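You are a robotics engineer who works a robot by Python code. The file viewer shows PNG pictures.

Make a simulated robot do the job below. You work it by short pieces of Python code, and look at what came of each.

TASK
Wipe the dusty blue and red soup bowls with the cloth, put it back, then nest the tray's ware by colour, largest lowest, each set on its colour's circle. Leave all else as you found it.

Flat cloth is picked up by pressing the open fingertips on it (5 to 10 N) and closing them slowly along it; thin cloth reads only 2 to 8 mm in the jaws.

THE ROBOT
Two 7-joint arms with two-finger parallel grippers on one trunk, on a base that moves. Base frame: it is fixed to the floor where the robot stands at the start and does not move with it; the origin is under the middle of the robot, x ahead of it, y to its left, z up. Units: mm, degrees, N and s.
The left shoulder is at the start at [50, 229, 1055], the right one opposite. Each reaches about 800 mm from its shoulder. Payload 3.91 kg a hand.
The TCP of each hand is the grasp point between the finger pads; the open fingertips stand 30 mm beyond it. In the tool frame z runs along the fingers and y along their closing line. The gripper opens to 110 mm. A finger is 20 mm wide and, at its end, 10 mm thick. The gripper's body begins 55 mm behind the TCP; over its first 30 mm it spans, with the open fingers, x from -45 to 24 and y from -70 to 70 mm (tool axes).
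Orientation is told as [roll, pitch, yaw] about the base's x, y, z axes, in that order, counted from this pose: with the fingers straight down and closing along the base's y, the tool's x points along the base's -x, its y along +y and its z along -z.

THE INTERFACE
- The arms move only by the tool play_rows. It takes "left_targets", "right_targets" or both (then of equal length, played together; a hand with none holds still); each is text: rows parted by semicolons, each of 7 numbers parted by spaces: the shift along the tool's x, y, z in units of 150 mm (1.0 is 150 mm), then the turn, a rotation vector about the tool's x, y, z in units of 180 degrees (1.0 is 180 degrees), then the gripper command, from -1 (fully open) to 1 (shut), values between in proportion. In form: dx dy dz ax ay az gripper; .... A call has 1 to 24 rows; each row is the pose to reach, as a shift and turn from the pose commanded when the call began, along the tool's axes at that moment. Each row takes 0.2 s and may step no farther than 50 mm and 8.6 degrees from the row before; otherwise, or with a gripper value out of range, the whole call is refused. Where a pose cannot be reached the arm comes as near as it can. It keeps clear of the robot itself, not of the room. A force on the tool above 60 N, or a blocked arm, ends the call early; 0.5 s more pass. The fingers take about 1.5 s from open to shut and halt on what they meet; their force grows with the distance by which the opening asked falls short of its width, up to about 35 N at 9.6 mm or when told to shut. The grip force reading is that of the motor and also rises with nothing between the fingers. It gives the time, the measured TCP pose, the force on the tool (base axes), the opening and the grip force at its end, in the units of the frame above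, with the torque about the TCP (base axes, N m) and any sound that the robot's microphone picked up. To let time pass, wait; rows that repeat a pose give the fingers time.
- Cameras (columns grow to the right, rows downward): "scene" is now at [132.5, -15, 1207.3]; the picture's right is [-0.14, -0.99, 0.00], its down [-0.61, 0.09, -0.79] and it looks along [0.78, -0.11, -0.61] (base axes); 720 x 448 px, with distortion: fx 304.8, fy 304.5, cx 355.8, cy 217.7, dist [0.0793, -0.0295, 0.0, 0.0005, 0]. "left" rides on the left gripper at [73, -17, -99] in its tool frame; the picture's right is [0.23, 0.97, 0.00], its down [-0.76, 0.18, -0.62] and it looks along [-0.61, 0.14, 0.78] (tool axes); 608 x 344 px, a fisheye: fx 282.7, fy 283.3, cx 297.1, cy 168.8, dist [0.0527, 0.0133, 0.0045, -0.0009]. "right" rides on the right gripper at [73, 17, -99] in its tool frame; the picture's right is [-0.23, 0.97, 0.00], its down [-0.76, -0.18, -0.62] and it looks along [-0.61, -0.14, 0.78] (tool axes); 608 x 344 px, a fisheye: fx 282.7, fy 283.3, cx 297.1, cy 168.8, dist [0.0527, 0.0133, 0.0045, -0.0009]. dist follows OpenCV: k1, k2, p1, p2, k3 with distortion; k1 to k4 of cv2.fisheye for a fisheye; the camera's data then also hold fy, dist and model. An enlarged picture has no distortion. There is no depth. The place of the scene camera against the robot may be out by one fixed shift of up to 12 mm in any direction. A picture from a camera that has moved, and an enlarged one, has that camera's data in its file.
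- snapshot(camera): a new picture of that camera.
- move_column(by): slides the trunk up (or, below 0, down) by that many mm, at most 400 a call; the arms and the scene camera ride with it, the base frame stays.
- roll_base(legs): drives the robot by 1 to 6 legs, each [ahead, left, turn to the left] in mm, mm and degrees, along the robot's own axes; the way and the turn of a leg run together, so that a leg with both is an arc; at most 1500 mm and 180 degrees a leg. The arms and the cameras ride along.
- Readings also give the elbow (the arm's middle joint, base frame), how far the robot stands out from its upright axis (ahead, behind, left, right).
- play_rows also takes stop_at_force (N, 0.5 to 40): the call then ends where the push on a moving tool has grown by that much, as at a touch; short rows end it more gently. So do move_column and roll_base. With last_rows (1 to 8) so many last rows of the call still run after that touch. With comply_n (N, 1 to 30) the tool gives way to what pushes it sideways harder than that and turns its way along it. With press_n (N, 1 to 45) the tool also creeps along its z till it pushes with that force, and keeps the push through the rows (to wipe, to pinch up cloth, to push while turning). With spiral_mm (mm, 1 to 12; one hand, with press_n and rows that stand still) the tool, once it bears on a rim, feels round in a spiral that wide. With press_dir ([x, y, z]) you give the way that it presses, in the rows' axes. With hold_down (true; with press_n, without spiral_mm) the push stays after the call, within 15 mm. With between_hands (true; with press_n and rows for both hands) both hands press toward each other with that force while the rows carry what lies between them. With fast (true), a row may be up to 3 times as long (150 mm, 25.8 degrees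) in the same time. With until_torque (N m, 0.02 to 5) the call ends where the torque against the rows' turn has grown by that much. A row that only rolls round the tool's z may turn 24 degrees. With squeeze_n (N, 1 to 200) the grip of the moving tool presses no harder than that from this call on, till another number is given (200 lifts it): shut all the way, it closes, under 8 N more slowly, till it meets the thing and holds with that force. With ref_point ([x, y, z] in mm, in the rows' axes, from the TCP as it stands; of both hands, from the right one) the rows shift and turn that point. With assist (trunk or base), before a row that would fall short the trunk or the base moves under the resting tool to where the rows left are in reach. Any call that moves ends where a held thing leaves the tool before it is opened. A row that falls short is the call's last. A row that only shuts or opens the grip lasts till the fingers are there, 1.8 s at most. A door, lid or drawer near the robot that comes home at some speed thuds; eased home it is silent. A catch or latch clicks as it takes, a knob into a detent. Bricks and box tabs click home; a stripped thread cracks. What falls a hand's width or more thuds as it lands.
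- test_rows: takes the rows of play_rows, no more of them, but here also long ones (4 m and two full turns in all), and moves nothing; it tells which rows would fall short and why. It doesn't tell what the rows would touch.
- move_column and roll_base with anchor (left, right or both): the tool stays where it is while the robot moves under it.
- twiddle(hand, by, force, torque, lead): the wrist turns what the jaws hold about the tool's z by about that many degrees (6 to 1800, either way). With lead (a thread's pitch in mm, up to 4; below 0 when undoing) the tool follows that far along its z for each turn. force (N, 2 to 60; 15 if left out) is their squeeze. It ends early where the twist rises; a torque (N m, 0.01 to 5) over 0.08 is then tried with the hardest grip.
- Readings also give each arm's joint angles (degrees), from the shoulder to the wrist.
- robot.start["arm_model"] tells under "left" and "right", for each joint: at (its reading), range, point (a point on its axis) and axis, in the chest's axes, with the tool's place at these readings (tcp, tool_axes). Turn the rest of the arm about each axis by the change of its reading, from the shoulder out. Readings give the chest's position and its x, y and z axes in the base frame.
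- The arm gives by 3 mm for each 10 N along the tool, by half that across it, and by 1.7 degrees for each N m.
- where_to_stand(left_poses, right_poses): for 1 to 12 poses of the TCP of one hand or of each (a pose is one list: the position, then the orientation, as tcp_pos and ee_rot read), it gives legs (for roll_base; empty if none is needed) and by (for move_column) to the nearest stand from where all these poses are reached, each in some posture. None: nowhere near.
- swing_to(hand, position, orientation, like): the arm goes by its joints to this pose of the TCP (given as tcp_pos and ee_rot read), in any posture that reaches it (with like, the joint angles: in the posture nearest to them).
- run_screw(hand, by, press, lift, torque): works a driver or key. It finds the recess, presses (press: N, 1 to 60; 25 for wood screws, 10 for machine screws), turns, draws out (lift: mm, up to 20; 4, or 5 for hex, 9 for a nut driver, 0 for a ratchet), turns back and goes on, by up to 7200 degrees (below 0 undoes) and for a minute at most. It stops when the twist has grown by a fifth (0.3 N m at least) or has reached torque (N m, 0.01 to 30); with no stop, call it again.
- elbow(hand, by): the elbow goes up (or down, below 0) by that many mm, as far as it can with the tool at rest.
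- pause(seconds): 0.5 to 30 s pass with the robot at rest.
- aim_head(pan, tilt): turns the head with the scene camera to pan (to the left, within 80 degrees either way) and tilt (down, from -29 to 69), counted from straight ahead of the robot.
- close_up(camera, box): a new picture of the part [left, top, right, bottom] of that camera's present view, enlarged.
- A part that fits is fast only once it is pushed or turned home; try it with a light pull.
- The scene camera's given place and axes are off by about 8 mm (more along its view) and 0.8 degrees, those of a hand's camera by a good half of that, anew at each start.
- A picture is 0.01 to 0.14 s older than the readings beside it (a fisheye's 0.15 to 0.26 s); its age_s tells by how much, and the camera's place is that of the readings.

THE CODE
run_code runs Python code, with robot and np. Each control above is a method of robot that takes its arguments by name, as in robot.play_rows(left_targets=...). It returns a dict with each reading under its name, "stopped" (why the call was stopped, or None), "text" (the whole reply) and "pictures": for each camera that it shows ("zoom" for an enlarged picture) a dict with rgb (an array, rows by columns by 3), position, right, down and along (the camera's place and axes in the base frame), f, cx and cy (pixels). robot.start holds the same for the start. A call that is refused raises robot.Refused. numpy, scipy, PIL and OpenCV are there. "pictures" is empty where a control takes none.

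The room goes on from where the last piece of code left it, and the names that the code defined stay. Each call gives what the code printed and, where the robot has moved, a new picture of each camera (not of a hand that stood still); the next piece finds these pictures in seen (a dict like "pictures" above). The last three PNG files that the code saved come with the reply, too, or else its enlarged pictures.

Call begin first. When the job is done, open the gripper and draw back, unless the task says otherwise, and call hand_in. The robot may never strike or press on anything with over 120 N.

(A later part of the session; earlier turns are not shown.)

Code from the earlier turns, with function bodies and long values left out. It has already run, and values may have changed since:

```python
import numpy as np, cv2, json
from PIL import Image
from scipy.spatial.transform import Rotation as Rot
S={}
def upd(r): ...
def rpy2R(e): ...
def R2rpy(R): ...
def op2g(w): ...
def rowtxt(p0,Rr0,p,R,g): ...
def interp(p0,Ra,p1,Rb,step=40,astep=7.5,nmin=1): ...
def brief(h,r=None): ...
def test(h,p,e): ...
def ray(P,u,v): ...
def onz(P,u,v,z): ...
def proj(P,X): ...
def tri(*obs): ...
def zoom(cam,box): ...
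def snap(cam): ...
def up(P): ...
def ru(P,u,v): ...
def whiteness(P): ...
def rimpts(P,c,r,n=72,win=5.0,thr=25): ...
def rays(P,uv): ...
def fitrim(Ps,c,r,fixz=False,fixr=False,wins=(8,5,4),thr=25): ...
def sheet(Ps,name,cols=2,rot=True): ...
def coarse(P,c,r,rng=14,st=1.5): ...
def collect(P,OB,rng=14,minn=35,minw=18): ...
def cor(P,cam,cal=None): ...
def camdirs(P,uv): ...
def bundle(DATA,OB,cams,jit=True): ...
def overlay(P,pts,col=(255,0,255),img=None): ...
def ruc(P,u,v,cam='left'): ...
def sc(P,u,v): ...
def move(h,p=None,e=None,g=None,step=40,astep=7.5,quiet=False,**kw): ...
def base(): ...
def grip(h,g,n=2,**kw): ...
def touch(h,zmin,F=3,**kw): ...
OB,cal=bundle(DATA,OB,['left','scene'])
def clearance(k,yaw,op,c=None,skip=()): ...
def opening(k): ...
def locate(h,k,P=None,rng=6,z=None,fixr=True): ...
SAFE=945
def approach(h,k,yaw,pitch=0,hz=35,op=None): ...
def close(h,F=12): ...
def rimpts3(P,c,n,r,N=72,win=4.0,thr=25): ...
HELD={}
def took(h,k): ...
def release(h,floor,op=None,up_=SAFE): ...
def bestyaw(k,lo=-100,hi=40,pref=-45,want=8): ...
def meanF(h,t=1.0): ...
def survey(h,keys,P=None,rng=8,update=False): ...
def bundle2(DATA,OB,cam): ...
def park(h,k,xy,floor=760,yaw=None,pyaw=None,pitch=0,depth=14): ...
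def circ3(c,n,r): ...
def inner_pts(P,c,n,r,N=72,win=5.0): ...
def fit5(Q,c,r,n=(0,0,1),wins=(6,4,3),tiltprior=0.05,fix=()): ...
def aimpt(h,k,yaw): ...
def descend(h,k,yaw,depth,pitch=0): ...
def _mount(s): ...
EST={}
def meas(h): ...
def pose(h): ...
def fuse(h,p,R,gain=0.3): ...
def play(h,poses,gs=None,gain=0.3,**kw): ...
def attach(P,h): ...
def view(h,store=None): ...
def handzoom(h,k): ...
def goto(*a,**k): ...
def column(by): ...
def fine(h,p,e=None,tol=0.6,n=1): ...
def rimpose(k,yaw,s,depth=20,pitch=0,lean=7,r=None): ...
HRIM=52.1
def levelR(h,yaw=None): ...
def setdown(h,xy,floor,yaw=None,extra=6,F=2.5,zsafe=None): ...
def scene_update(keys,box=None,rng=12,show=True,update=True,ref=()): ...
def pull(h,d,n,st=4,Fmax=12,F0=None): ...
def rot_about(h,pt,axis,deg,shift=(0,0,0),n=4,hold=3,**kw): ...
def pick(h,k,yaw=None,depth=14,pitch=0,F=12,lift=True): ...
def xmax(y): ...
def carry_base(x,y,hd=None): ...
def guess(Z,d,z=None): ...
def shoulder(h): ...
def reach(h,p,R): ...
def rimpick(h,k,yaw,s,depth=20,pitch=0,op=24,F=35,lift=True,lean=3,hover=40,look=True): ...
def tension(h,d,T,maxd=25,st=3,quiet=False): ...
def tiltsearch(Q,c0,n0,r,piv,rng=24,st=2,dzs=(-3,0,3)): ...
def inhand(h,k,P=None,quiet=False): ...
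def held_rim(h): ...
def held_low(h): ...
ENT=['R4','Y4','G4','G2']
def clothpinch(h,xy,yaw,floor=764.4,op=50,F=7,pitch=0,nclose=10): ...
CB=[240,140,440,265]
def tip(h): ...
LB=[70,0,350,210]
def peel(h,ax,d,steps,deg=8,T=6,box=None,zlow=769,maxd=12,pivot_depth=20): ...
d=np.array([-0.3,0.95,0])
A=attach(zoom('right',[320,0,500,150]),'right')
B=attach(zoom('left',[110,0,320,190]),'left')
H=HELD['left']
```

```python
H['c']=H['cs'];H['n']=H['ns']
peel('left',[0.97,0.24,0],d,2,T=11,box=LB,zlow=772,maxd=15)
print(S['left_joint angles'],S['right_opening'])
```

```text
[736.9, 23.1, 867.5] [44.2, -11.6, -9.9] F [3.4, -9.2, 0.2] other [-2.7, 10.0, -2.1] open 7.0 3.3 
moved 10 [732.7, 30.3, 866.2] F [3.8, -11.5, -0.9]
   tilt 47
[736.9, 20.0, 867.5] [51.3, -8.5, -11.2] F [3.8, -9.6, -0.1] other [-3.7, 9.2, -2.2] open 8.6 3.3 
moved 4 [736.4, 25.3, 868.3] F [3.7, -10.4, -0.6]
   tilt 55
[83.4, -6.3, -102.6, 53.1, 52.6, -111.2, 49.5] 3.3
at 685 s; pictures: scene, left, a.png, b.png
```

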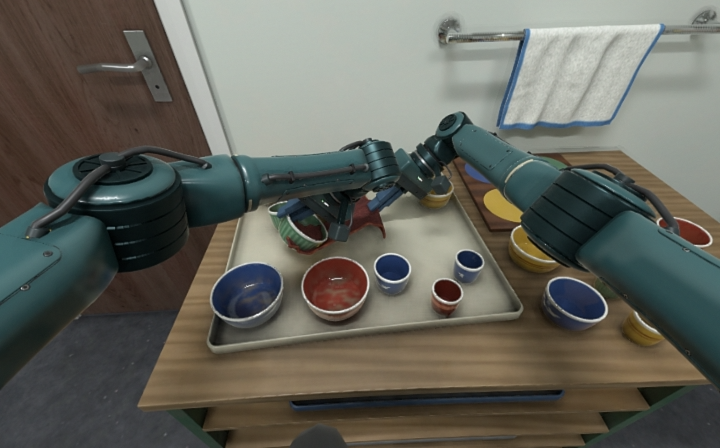

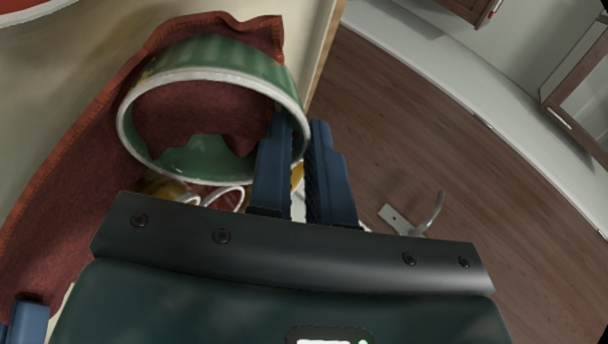

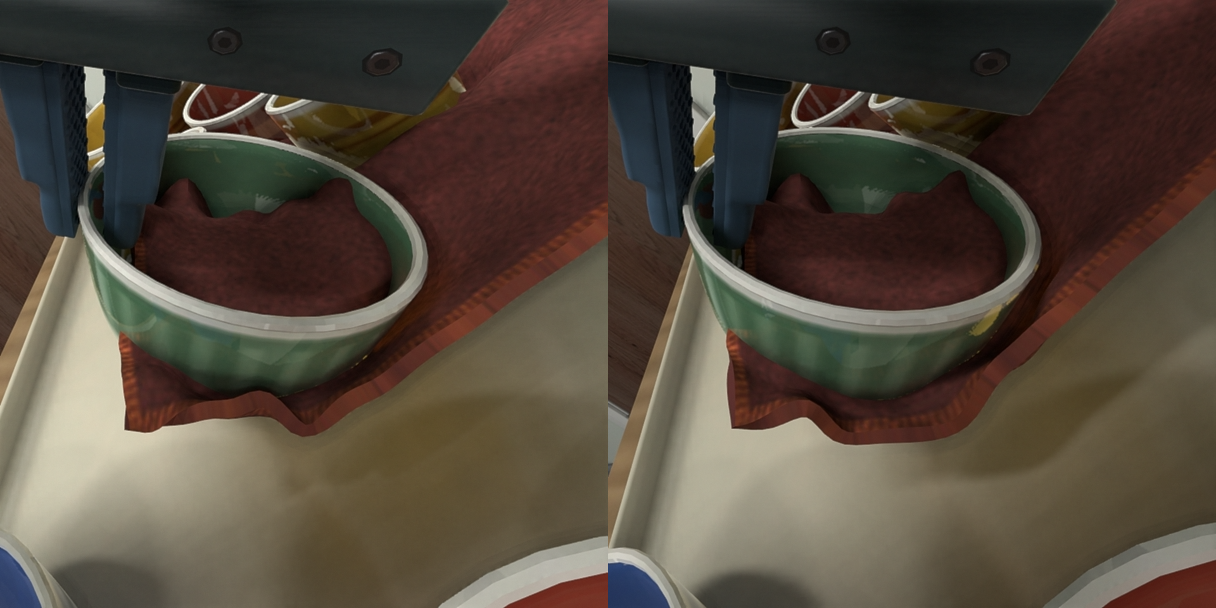

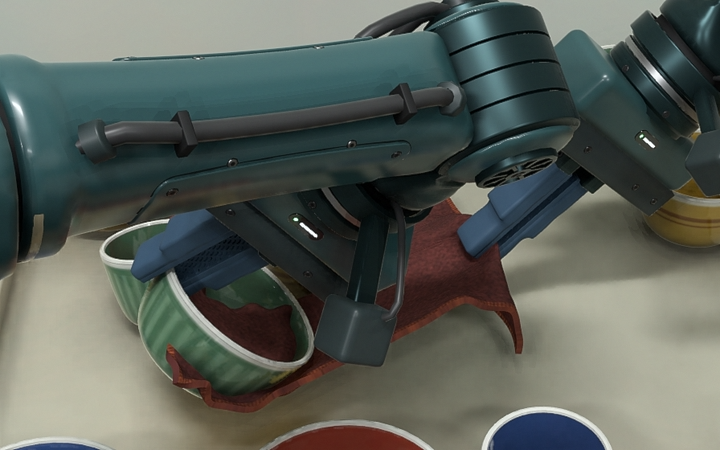

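```python
pull('left',-d,2,st=7,Fmax=20)
H=HELD['left']; inhand('left','G2'); H['c']=H['cs'];H['n']=H['ns']
p,R=pose('left'); c=p+R@H['c']; print('centre',c)
R1=levelR('left'); H['R']=R; R1=levelR('left',6); print(R2rpy(R1))
t=np.array([742,4,764.4+HRIM+3])-R1@H['c']
# go back along an arc that keeps the bowl's low point clear
ps=[]
for i in range(1,11):
    f=i/10; Ri=R@Rot.from_rotvec(Rot.from_matrix(R.T@R1).as_rotvec()*f).as_matrix(); ci=c+(np.array([742,4,c[2]])-c)*f; ni=Ri@H['n']
    low=min(circ3(ci-ni*dz,ni,46.5+dr)[:,2].min() for dz,dr in ((0,2.3),(30,-2),(44,-9),(53,-17)))
    ci[2]+=770-low; ps.append((ci-Ri@H['c'],Ri))
r=play('left',ps+[ps[-1]]*2,gain=0); brief('left',r)
pull('right',[0,0,-1],2,st=10)
Image.fromarray(up(zoom('left',LB))).save('a.png'); Image.fromarray(zoom('scene',CB)['rgb']).save('b.png')
```

```text
0 [736.3, 18.0, 867.8] F [ 2.9 -7.4 -0.3] other [-3.7, 8.1, -1.4] open 9.3 3.3 
1 [739.4, 12.5, 867.2] F [ 3.1 -5.4 -1. ] other [-2.6, 6.3, -2.0] open 8.1 3.3 
in hand: tool [ -3.59 -42.05   7.87] expected [ -3.75 -43.14  12.26] tilt x,y [  8.67 -42.19] N 63 e 0.05
centre [743.45  -4.93 831.35]
[  4.38 -22.12   6.  ]
left p=[730.4, 45.8, 836.7] rot=[3.7, -22.3, 6.5] F=[-2.0, 2.5, 9.8] open=6.1 gf=35.3
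0 [799.3, -154.0, 825.8] F [0.1 0.7 0.4] other [-1.1, 1.9, 8.8] open 3.3 6.1 
1 [797.1, -153.8, 820.3] F [-0.3 -0.2  0. ] other [-0.5, 2.1, 8.9] open 3.3 6.2
at 695 s; pictures: scene, right, left, a.png, b.png
```

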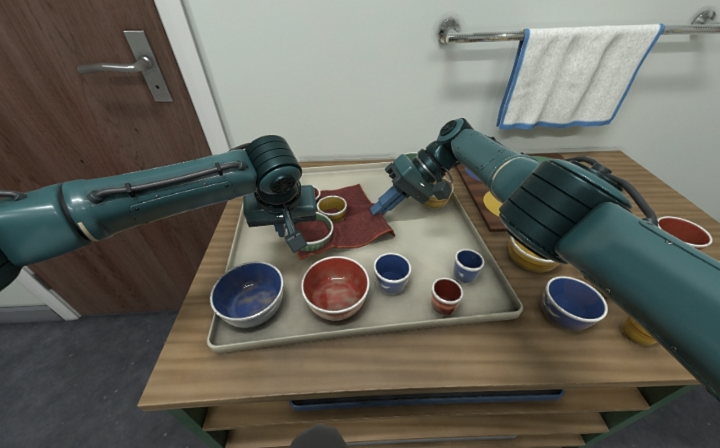

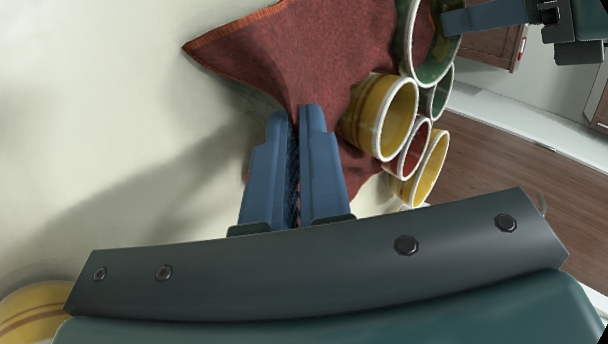

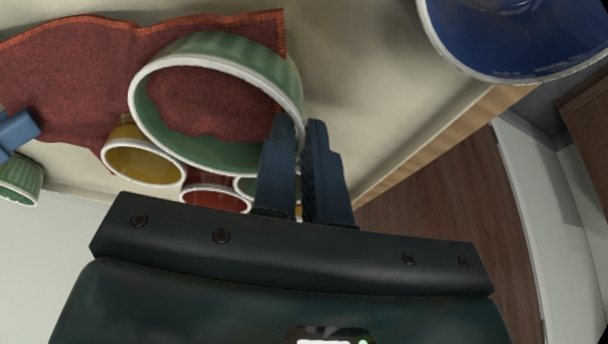

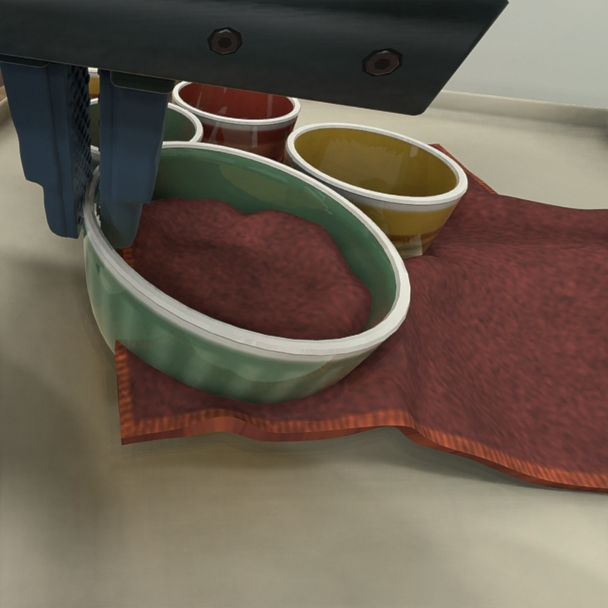

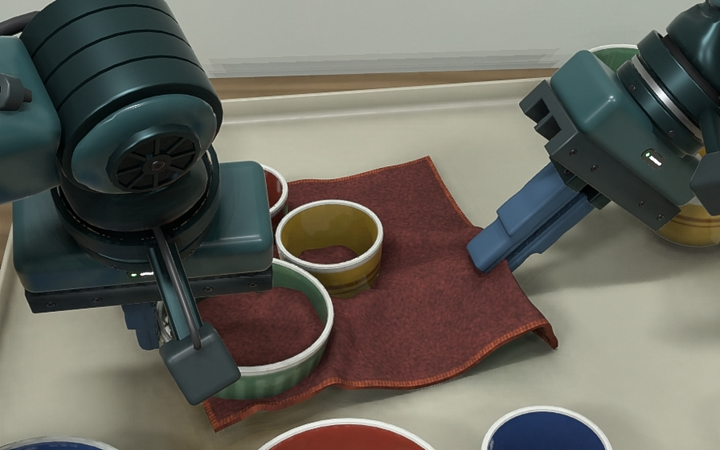

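```python
pull('left',[0,0,1],1,st=4,Fmax=20)
H=HELD['left']; inhand('left','G2'); H['c']=H['cs'];H['n']=H['ns']; H['R']=pose('left')[1]
R1=levelR('left',6); t=np.array([742,6,764.4+HRIM+1.5])-R1@H['c']
p,R=pose('left'); r=play('left',interp(p,R,t,R1,step=3,astep=2,nmin=3),gain=0); brief('left',r)
LOOSE={'left':4.5,'right':9}; EST.pop('left')
release('left',764.4,op=18,up_=905)
ims=[]; INS=[]
for p,e in [([770,40,905],[0,0,-60]),([730,0,915],[0,0,0]),([800,10,910],[0,-5,0]),([770,-30,915],[0,0,50])]:
    r=move('left',p,e,g=-1.0,quiet=True); grip('left',-1.0); P=view('left'); survey('left',['G2','Y4','R4'],P,update=True)
    Z=attach(zoom('left',[170,0,430,200]),'left'); ims.append(Z); INS.append(Z)
sheet(ims,'a.png')
```

```text
0 [730.0, 45.1, 838.0] F [-0.6  1.1  5.8] other [-0.9, 0.0, 0.2] open 6.1 3.3 
in hand: tool [ -2.74 -43.48  14.67] expected [ -3.59 -42.05   7.87] tilt x,y [ 1.34 -7.86] N 62 e 0.05
left p=[730.4, 50.9, 828.6] rot=[-4.6, -22.7, 6.5] F=[1.4, 1.1, 4.9] open=6.0 gf=35.0
G2 now [744.42   8.23 818.    47.19] 60 0.19
    G2 shift [-0.03 -0.15  0.09] 60 0.08 
    Y4 shift [ 2.78 -1.35  0.21] 72 0.05 
    R4 shift [ 2.97 -0.98  0.42] 37 0.06 
    G2 shift [-0.87  0.22  0.  ] 70 0.08 
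    Y4 shift [-0.9   0.54  0.16] 69 0.08 
    R4 shift [-1.32 -0.1   0.16] 45 0.11 
    G2 shift [ 0.08  1.   -0.11] 37 0.09 
    Y4 shift [-0.3   1.05 -0.03] 72 0.05 
    R4 shift [-0.24  0.84  0.04] 57 0.15 
    G2 shift [ 0.25 -1.05  0.2 ] 64 0.13 
    Y4 shift [ 0.5  -1.19  0.03] 69 0.07 
    R4 shift [ 0.59 -1.09  0.14] 71 0.11
at 713 s; pictures: scene, left, a.png
```

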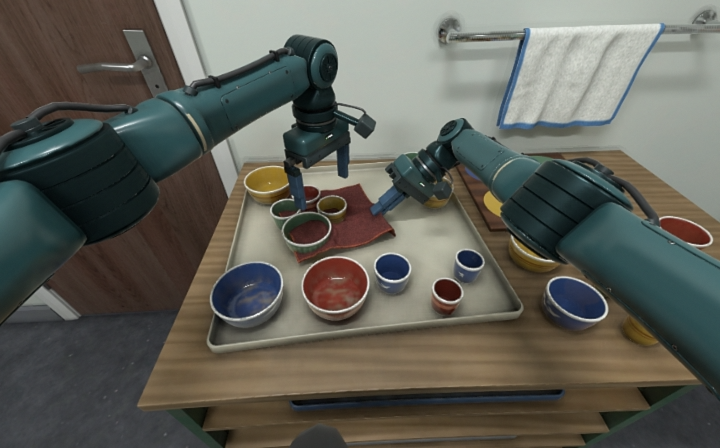

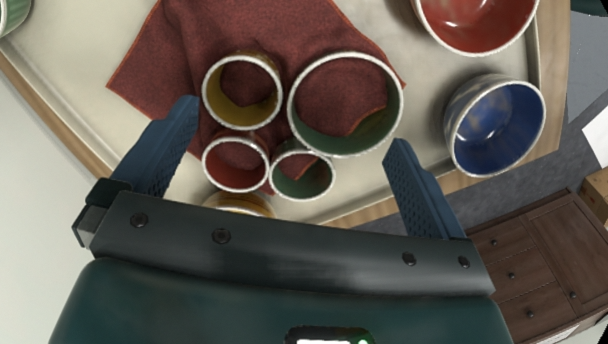

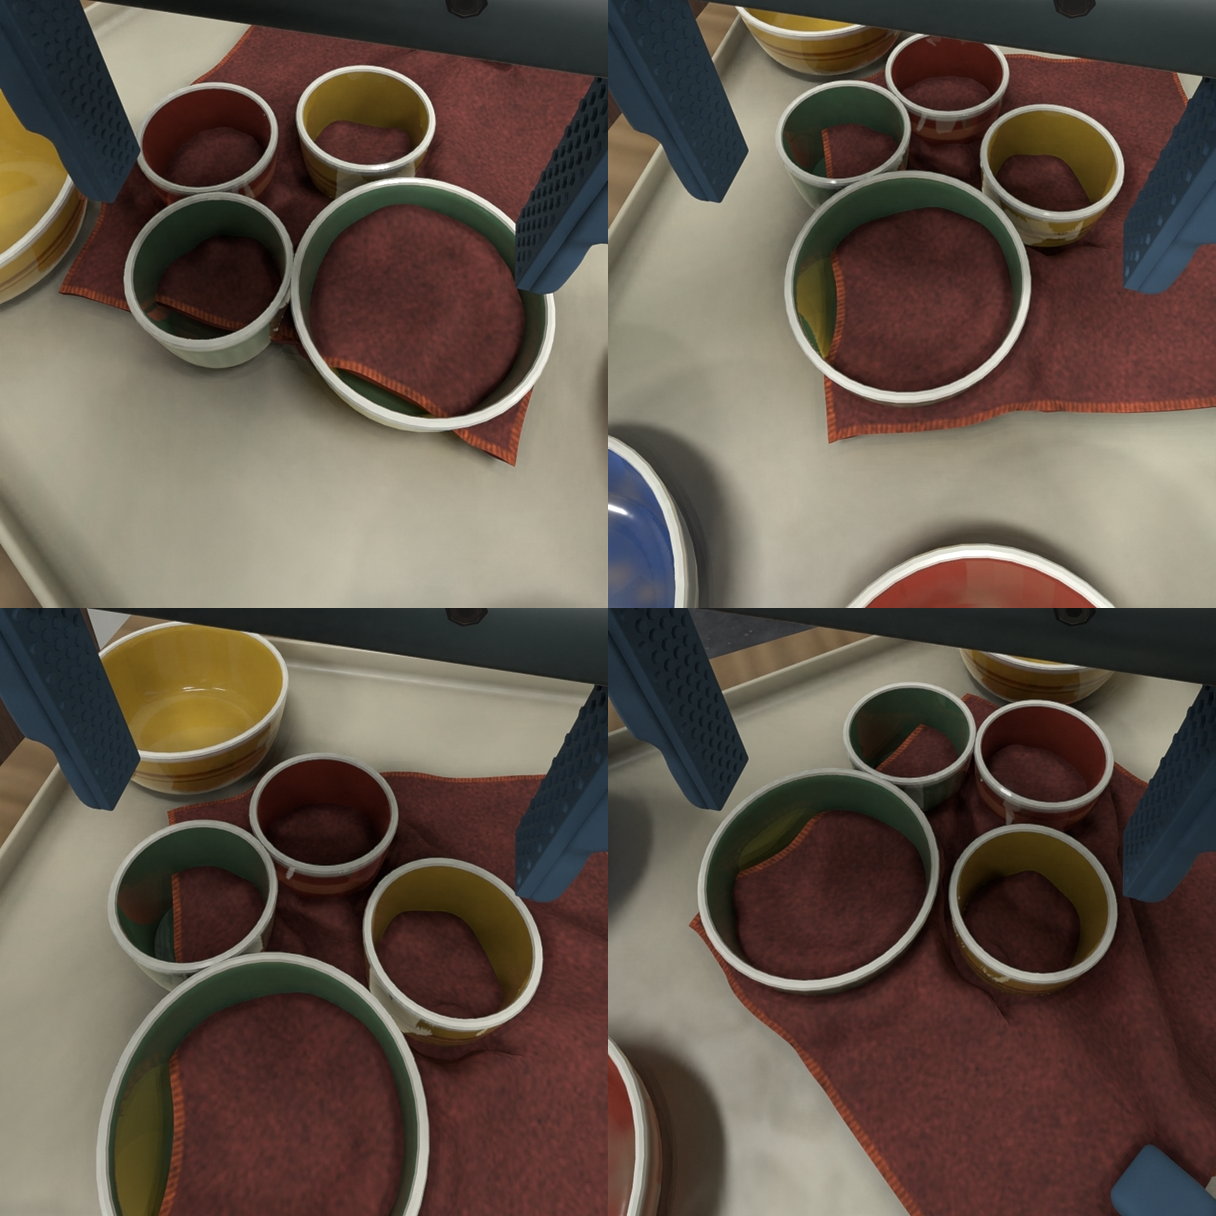

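```python
def walldepth(Z,u,v,k,inner=True):
    o,dd=ray(*ruc(Z,u,v)); c=OB[k]; zs=np.arange(0,55,0.5); X=o+np.outer((c[2]-zs-o[2])/dd[2],dd)
    rr=np.hypot(X[:,0]-c[0],X[:,1]-c[1]); prof=c[3]+np.interp(zs,[0,15,30,40,46,53],[-2,-3.3,-5.8,-9,-13,-25])+(0 if inner else 3.5)
    i=np.argmax(rr>prof) if inner else np.argmax(rr<prof)
    return '%.0f@az%.0f'%(zs[i],np.degrees(np.arctan2(X[i,1]-c[1],X[i,0]-c[0])))
print('G2',[walldepth(INS[0],u,v,'G2') for u,v in [(330,245),(365,217),(400,204),(440,210),(480,230),(515,285)]],[walldepth(INS[1],u-608,v,'G2') for u,v in [(835,250),(870,220),(910,207),(955,214),(990,240),(1010,290)]],[walldepth(INS[3],u-608,v-608,'G2') for u,v in [(737,875),(820,812),(870,820),(915,845)]])
print('Y4',[walldepth(INS[0],u,v,'Y4') for u,v in [(320,135),(340,120),(375,125),(405,130)]],[walldepth(INS[2],u,v-608,'Y4') for u,v in [(395,920),(430,910),(465,918),(490,950)]],[walldepth(INS[3],u-608,v-608,'Y4') for u,v in [(990,885),(1030,870),(1070,900)]])
print('R4',[walldepth(INS[0],u,v,'R4') for u,v in [(175,160),(210,128),(250,135)]],[walldepth(INS[2],u,v-608,'R4') for u,v in [(280,835),(320,805),(365,815)]],[walldepth(INS[3],u-608,v-608,'R4') for u,v in [(995,760),(1030,745),(1075,765)]])
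OB['G4'][:2]=onz(*ruc(INS[2],193,899-608),818)[:2]; y,N,e=locate('left','G4',INS[2]); OB['G4'][:2]=y[:2]; print(y,N,e)
print('G4',[walldepth(INS[0],u,v,'G4') for u,v in [(160,285),(205,237),(245,242),(275,270)]],[walldepth(INS[2],u,v-608,'G4') for u,v in [(175,875),(215,868),(250,880)]])
for k in ENT: print(k,OB[k])
```

```text
G2 ['18@az4', '16@az-22', '12@az-43', '13@az-66', '14@az-91', '20@az-124'] ['27@az69', '24@az40', '22@az14', '20@az-16', '18@az-43', '20@az-76'] ['24@az144', '26@az75', '29@az40', '20@az-0']
Y4 ['30@az13', '30@az-21', '34@az-66', '26@az-107'] ['28@az55', '30@az15', '30@az-20', '33@az-56'] ['34@az93', '28@az49', '30@az-0']
R4 ['31@az22', '25@az-33', '26@az-82'] ['34@az80', '30@az18', '27@az-38'] ['30@az110', '27@az61', '27@az1']
[807.24  57.05 817.98  30.62] 69 0.10875271099395434
G4 ['26@az33', '22@az-29', '24@az-68', '26@az-110'] ['26@az48', '27@az8', '24@az-34']
R4 [857.32  15.41 818.    30.51]
Y4 [812.53 -42.1  817.98  30.51]
G4 [807.24  57.05 817.98  30.51]
G2 [743.85   8.26 818.    46.52]
at 713 s; pictures: none, as the robot has not moved
```

```python
assert rimpick('left','G4',-5,1,depth=24,pitch=-18,op=20,lift=False,hover=22)
LOOSE={'left':9,'right':9}
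d=np.array([0.05,1,0]); tension('left',d,5,maxd=30); brief('right')
LB=[140,30,340,190]
peel('left',[1,-0.05,0],d,4,T=7,box=LB,zlow=768,maxd=10)
```

```text
G4 seen [805.47  56.28 817.98  30.59] 58 0.25 shift [-1.76 -0.76  0.08]
left p=[805.7, 86.9, 824.1] rot=[-3.7, -18.3, -4.8] F=[-0.8, -2.9, 3.7] open=5.8 gf=35.0
moved 11 [806.7, 96.0, 825.2] F [-0.4, -5.1, 4.3]
right p=[796.9, -153.8, 819.3] rot=[45.4, -6.0, 14.1] F=[1.1, 2.3, -0.8] open=3.3 gf=35.1
[807.7, 93.7, 830.7] [4.8, -18.0, -7.5] F [-1.0, -3.7, -0.2] other [0.1, 2.6, -0.4] open 5.5 3.3 
moved 11 [806.2, 101.3, 831.3] F [-0.5, -7.6, -0.6]
   tilt 8
[805.6, 95.7, 834.8] [12.6, -17.1, -10.1] F [-0.9, -7.3, -0.4] other [0.4, 7.0, -1.2] open 5.5 3.3 
moved 0 [805.6, 95.7, 834.8] F [-0.9, -7.3, -0.4]
   tilt 16
[805.6, 89.8, 837.9] [20.4, -15.9, -12.4] F [-0.8, -8.3, -0.9] other [0.8, 8.4, -0.9] open 5.5 3.3 
moved 0 [805.6, 89.8, 837.9] F [-0.8, -8.3, -0.9]
   tilt 24
[805.1, 82.6, 839.9] [28.5, -14.6, -14.5] F [-0.5, -9.7, 0.4] other [0.1, 7.7, -1.4] open 5.8 3.3 
moved 0 [805.1, 82.6, 839.9] F [-0.5, -9.7, 0.4]
   tilt 32
at 737 s; pictures: scene, right, left, a.png, b.png
```

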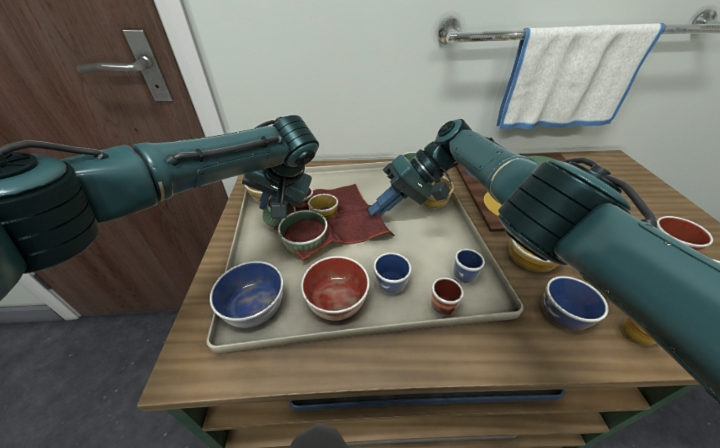

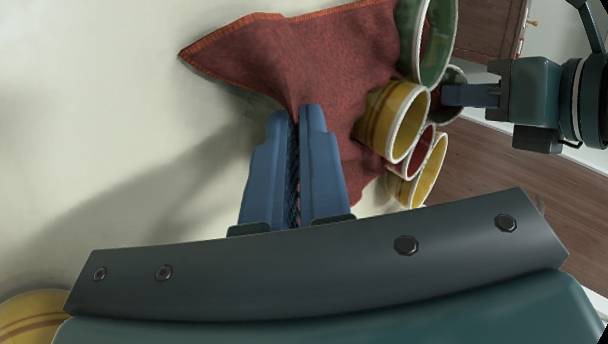

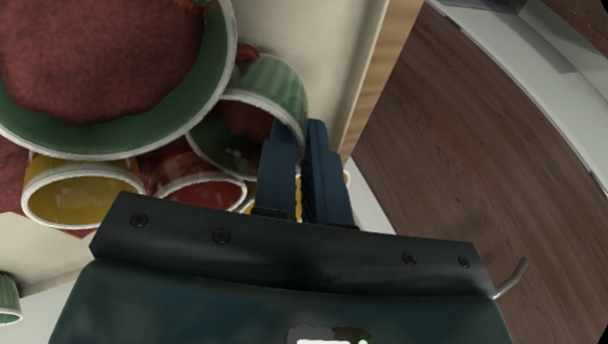

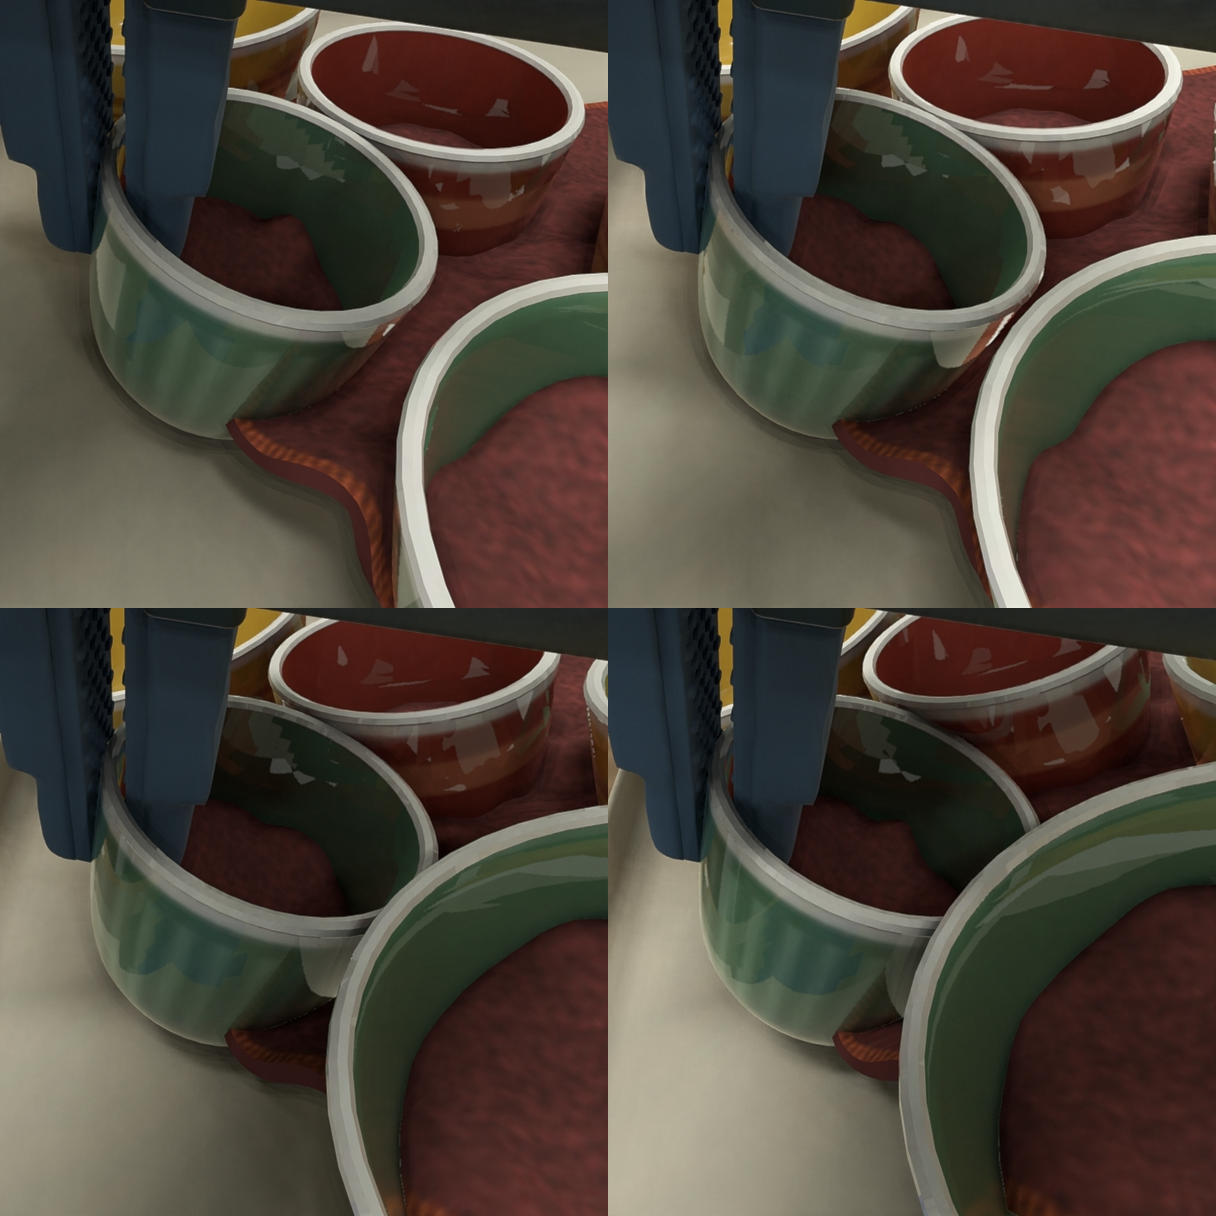

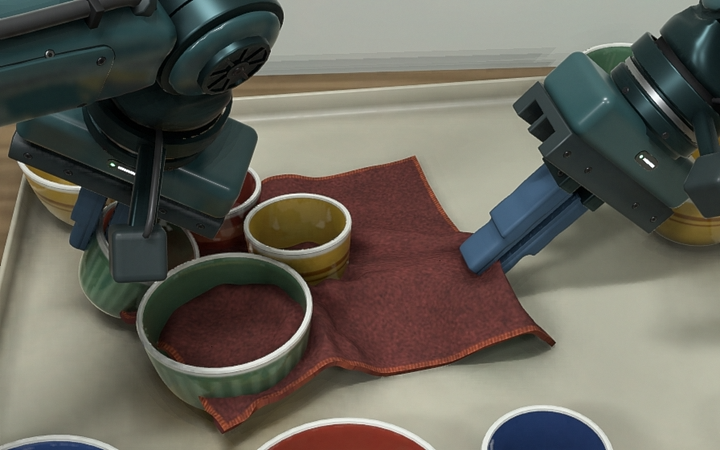

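```python
pull('right',[0,0,1],2,st=10,Fmax=20)
peel('left',[1,-0.05,0],d,2,T=11,box=LB,zlow=771,maxd=12)
print(S['left_joint angles'])
```

```text
0 [796.9, -149.8, 828.7] F [ 1.1  8.4 -2.3] other [-1.2, -8.6, 0.1] open 3.3 5.8 
1 [797.0, -150.1, 839.7] F [-0.4 10.2 -2.4] other [-1.0, -9.4, 0.3] open 3.3 5.8 
[806.2, 74.5, 843.7] [36.7, -12.9, -16.4] F [-0.6, -10.7, -0.4] other [0.7, 8.1, -2.4] open 5.8 3.3 
moved 8 [807.1, 80.3, 843.0] F [-0.9, -11.2, 0.1]
   tilt 40
[805.5, 73.2, 841.6] [44.1, -10.8, -18.4] F [-0.4, -8.6, 1.1] other [0.0, 10.4, -2.5] open 6.4 3.3 
moved 2 [805.0, 74.4, 841.8] F [-1.2, -12.2, 0.4]
   tilt 48
[83.0, 0.0, -103.1, 47.2, 51.5, -91.9, 38.0]
at 749 s; pictures: scene, right, left, a.png, b.png
```

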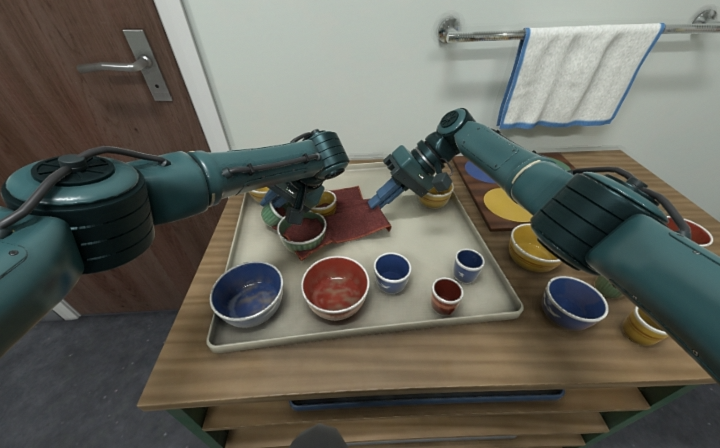

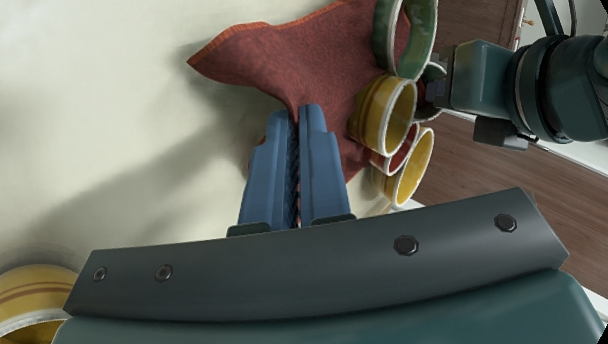

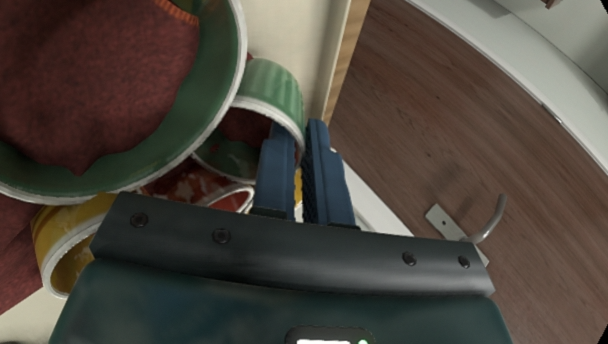

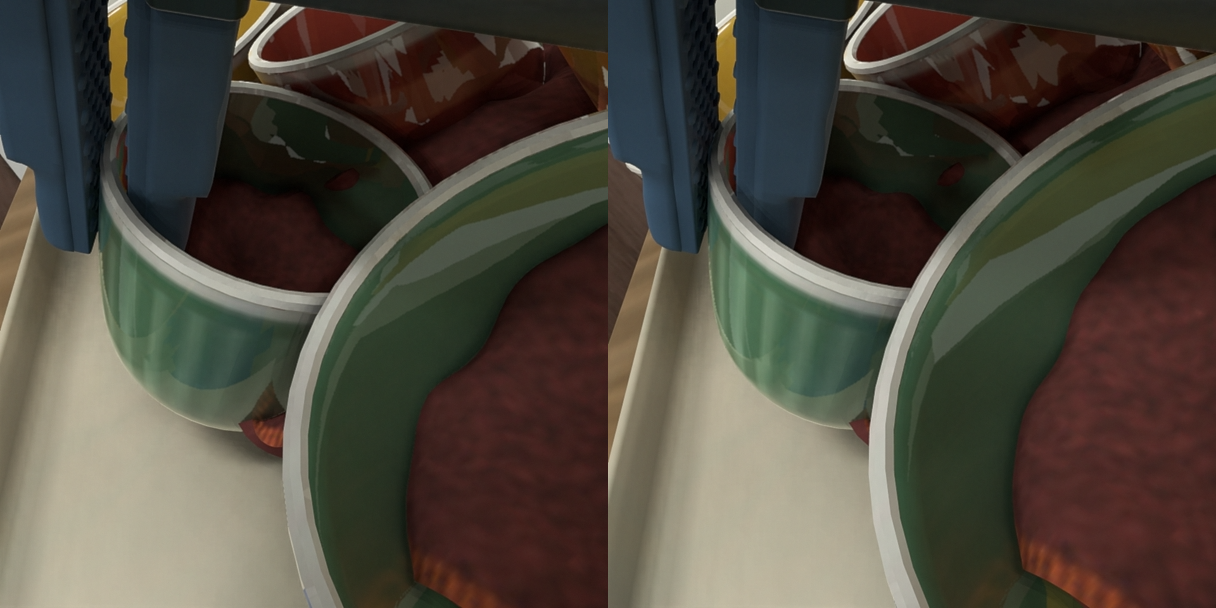

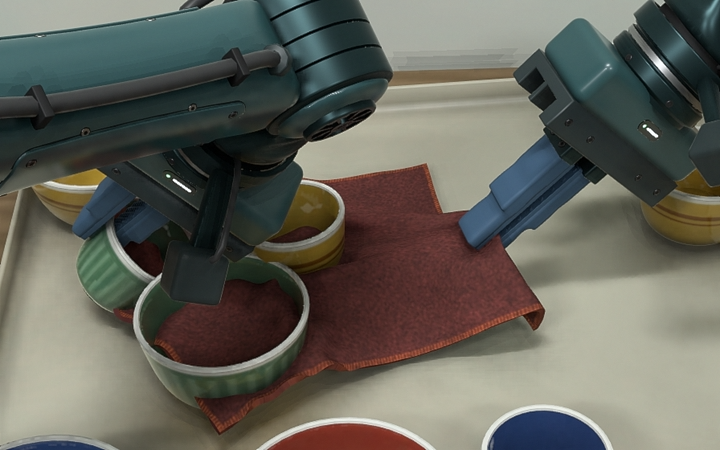

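```python
def untilt(h,ax,deg,n=None,zlow=768,pivot_depth=20,d=None):
    H=HELD[h]; p,R=pose(h); n0=R@H['n']; c=p+R@H['c']; r_=OB[H['k']][3]
    u=-np.array(d)+n0*(np.array(d)@n0); u/=np.linalg.norm(u); pt=c+u*r_-n0*pivot_depth
    n=n or int(np.ceil(abs(deg)/3)); ps=[]
    low0=held_low(h)
    for i in range(1,n+1):
        Qm=Rot.from_rotvec(np.array(ax)/np.linalg.norm(ax)*np.radians(-deg*i/n)).as_matrix(); c2=pt+Qm@(c-pt); n2=Qm@n0
        low=min(circ3(c2-n2*dz,n2,r_+dr)[:,2].min() for dz,dr in ((0,2.3),(30,-2),(44,-9),(53,-17)))
        c2[2]+=low0+(zlow-low0)*i/n-low; ps.append((c2-Qm@R@H['c'],Qm@R))
    r=play(h,ps+[ps[-1]]*3,gain=0); brief(h,r); return r
LOOSE={'left':20,'right':20}
pull('left',-d,2,st=6,Fmax=20)
untilt('left',[1,-0.05,0],44,d=d,pivot_depth=30)
pull('right',[0,0,-1],2,st=14,Fmax=20)
ims=[]
for T in (8,14,19,24):
    tension('left',d,T,maxd=18); print('   right',S['right_force'],S['right_opening'],S['left_opening']); ims.append(zoom('left',LB))
    if -np.array(S['left_force'])@d<T-5: break
sheet(ims,'a.png'); Image.fromarray(zoom('scene',CB)['rgb']).save('b.png')
```

```text
0 [805.8, 71.0, 843.4] F [ 0.  -7.2  1.9] other [0.4, 8.5, -2.0] open 6.7 3.3 
1 [804.5, 66.5, 842.4] F [-0.2 -5.8  0.5] other [1.0, 6.9, -2.2] open 6.7 3.3 
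left p=[806.4, 108.0, 827.5] rot=[0.3, -18.1, -6.6] F=[-0.7, -8.8, -0.6] open=5.6 gf=35.1
0 [798.3, -151.4, 826.6] F [ 1.5  7.3 -1.7] other [-0.9, -7.5, -0.5] open 3.3 5.6 
1 [795.0, -150.7, 813.0] F [ 0.9  6.9 -0.6] other [-0.8, -7.1, 1.0] open 3.3 5.6 
moved 2 [807.1, 109.1, 828.5] F [-0.5, -8.0, -0.2]
   right [1.1, 7.2, -0.6] 3.3 5.6
moved 12 [806.5, 119.3, 827.9] F [-0.4, -14.7, -1.5]
   right [0.2, 12.9, -0.6] 3.3 5.6
moved 12 [807.8, 127.8, 827.4] F [-1.5, -20.2, -2.3]
   right [1.6, 18.9, -1.3] 3.6 5.6
moved 12 [807.6, 134.4, 827.5] F [-2.4, -24.9, -1.5]
   right [1.2, 23.0, -1.6] 3.6 6.1
at 775 s; pictures: scene, right, left, a.png, b.png
```

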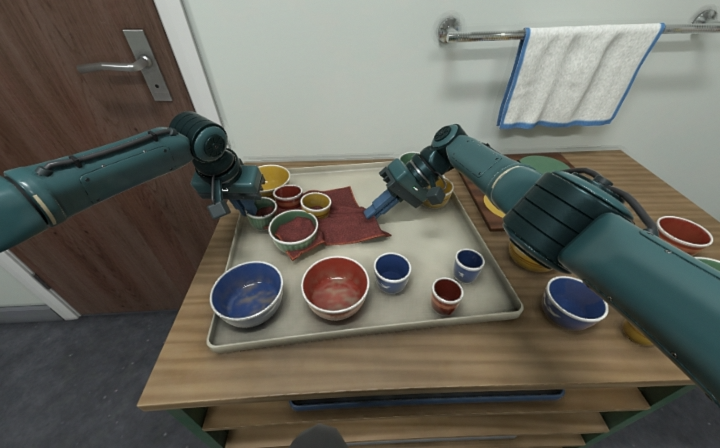

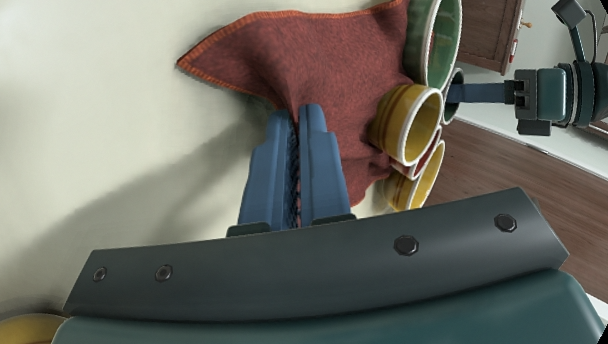

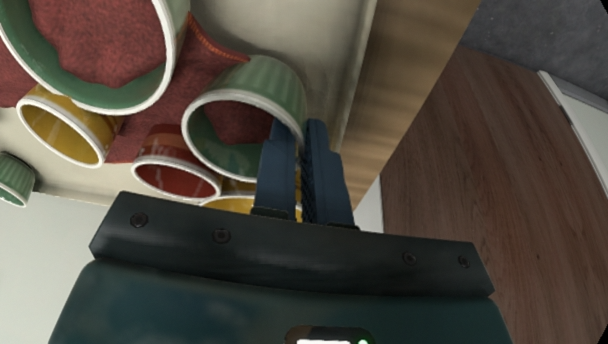

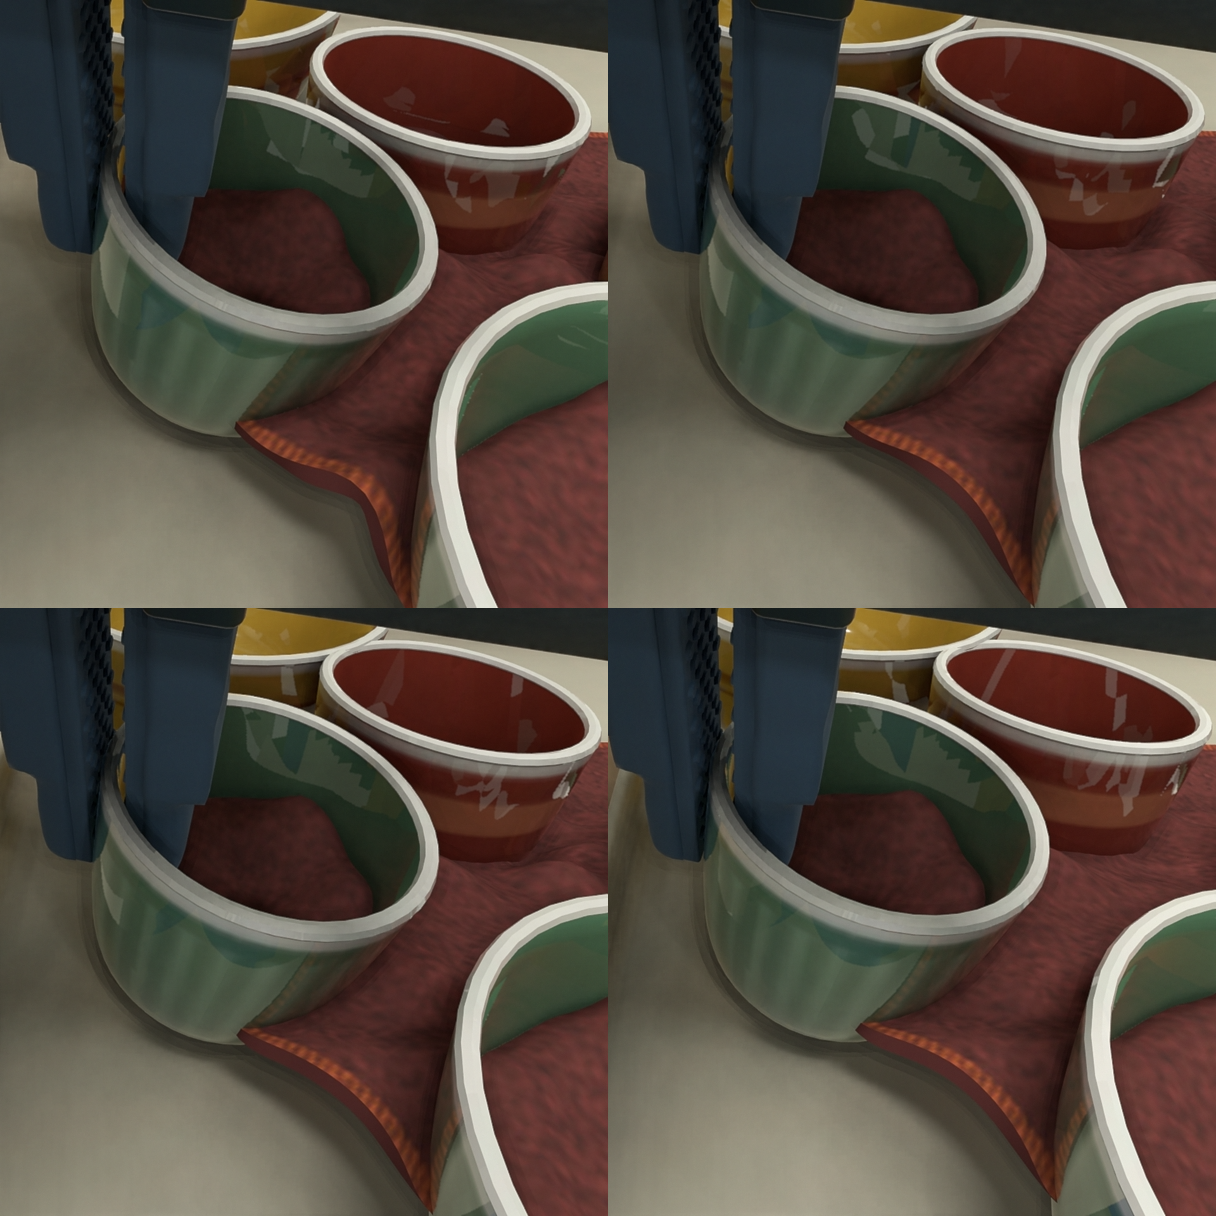

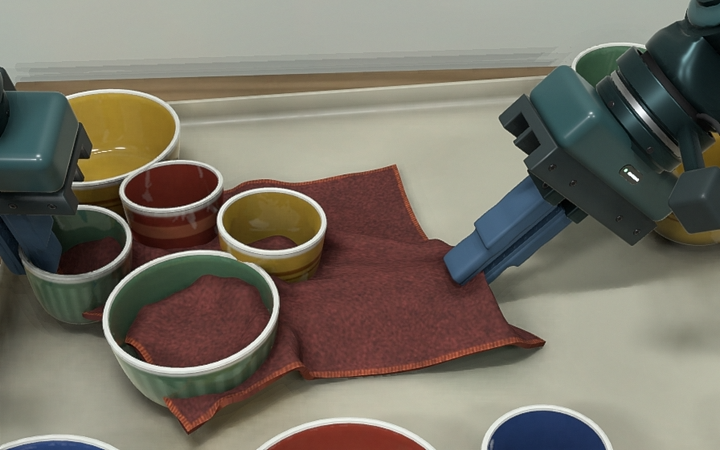

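```python
for i in range(8):
    if -np.array(S['left_force'])@d<2: break
    pull('left',-d,1,st=8,Fmax=40)
pull('left',[0,0,-1],1,st=2,Fmax=40)
LOOSE={'left':4.5,'right':4.5}; EST.clear()
release('left',764.4,op=20,up_=900)
move('left',[740,200,930],[0,-20,-60],g=-1.0)
for p,e in [([740,170,860],[0,-50,-70])]:
    print(reach('left',p,e)); test('left',p,e); r=move('left',p,e)
P=view('left'); A=attach(zoom('left',[190,20,410,150]),'left'); Image.fromarray(up(A)).save('a.png')
```

```text
0 [807.3, 131.6, 827.3] F [ -1.2 -19.2  -1.9] other [2.5, 19.6, 0.4] open 6.1 3.6 
0 [808.7, 124.7, 827.7] F [ -0.7 -14.9  -0.9] other [2.4, 15.3, -1.2] open 6.0 3.6 
0 [806.0, 120.2, 828.1] F [ -0.4 -10.5  -1.3] other [0.9, 10.9, -1.0] open 5.4 3.6 
0 [807.8, 114.6, 828.8] F [ 0.1 -8.7  0. ] other [0.0, 8.0, -0.8] open 5.4 3.6 
0 [806.8, 107.2, 828.8] F [-0.9 -4.3  2. ] other [1.0, 5.5, 0.8] open 5.4 3.6 
0 [804.8, 103.8, 829.3] F [-0.2 -1.   2.4] other [0.5, 4.7, -0.8] open 5.3 3.6 
0 [805.2, 103.5, 829.1] F [-0.9 -0.7  5.9] other [0.5, 3.1, -1.0] open 5.3 3.6 
G4 now [809.67  69.83 818.    31.06] 42 0.12
left p=[736.5, 199.7, 933.7] rot=[0.3, -20.1, -60.6] F=[1.2, -0.6, 1.3] open=109.9 gf=0.1
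  !! SHORT by 5.1 mm 0.6 deg ["left joints allow a turn about the tool's z of: [140.0, -200.0]"]
500.0010177509201
every row is in reach
left p=[741.2, 170.1, 860.1] rot=[-0.3, -49.7, -69.5] F=[0.6, 0.2, -0.2] open=109.9 gf=0.0
at 794 s; pictures: scene, right, left, a.png
```

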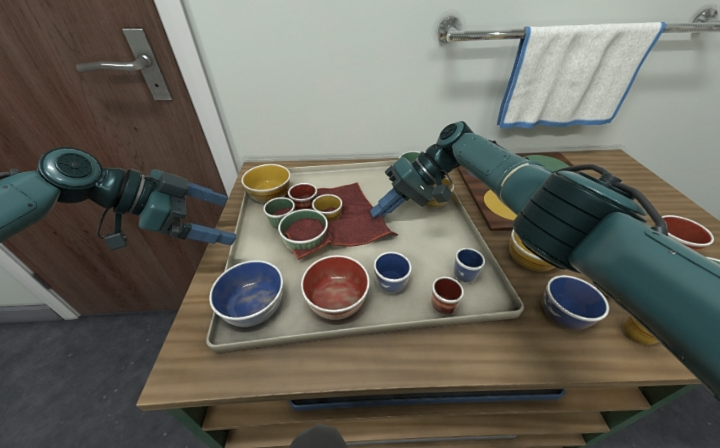

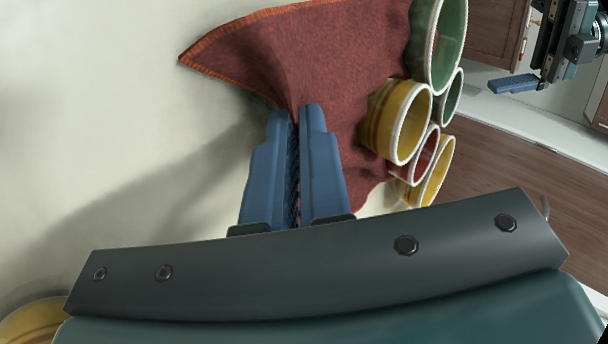

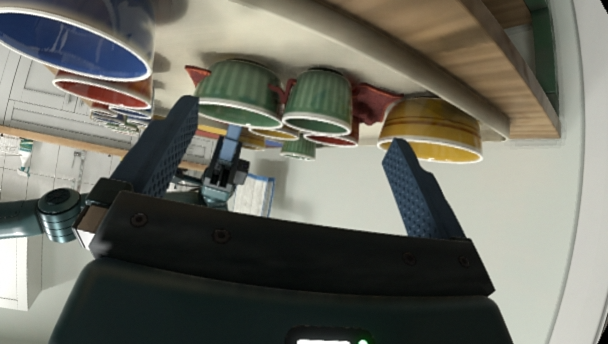

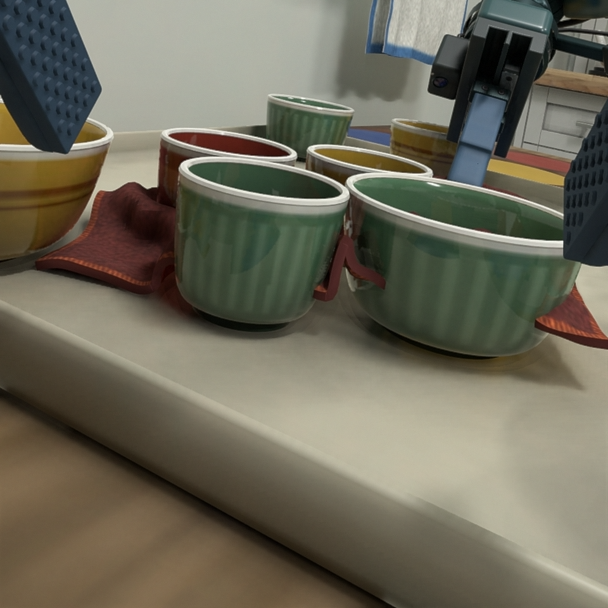

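```python
move('left',[700,210,930],[0,-20,-70])
rot_about('right',tip('right'),[0.94,0.34,0],-45,shift=(0,-4,-8),n=8)
grip('right',op2g(40),n=3)
p,R=pose('right'); move('right',p+[0,0,40],step=10); move('right',[720,-170,SAFE],[0,0,10])
Z=scene_update(ENT,rng=20,box=CB); Image.fromarray(Z['rgb']).save('b.png')
P=view('right'); A=attach(zoom('right',[240,30,520,220]),'right'); Image.fromarray(up(A)).save('a.png')
```

```text
left p=[700.8, 210.9, 929.8] rot=[-0.3, -19.8, -69.3] F=[-0.6, -0.3, 0.2] open=109.9 gf=0.0
[790.8, -138.2, 812.3] [-0.3, -8.6, 20.4] F [0.2, 0.5, -0.4] other [-0.6, 0.0, 0.0] open 3.6 109.9 
right p=[791.4, -138.0, 854.3] rot=[-0.1, -8.2, 20.1] F=[1.1, -0.7, -0.3] open=40.7 gf=0.1
right p=[720.1, -169.3, 945.0] rot=[-0.3, -0.2, 10.0] F=[-0.3, 0.1, -0.2] open=40.7 gf=0.0
    R4 [859.82  18.87] shift [ 2.5   3.46 -0.06] 72 0.09 
    Y4 [813.99 -36.71] shift [ 1.46  5.38 -0.08] 69 0.06 
    G4 [809.72  63.14] shift [ 0.05 -6.69 -0.17] 67 0.07 
    G2 [748.45   9.62] shift [ 4.6   1.37 -0.16] 71 0.09
at 802 s; pictures: scene, right, left, b.png, a.png
```

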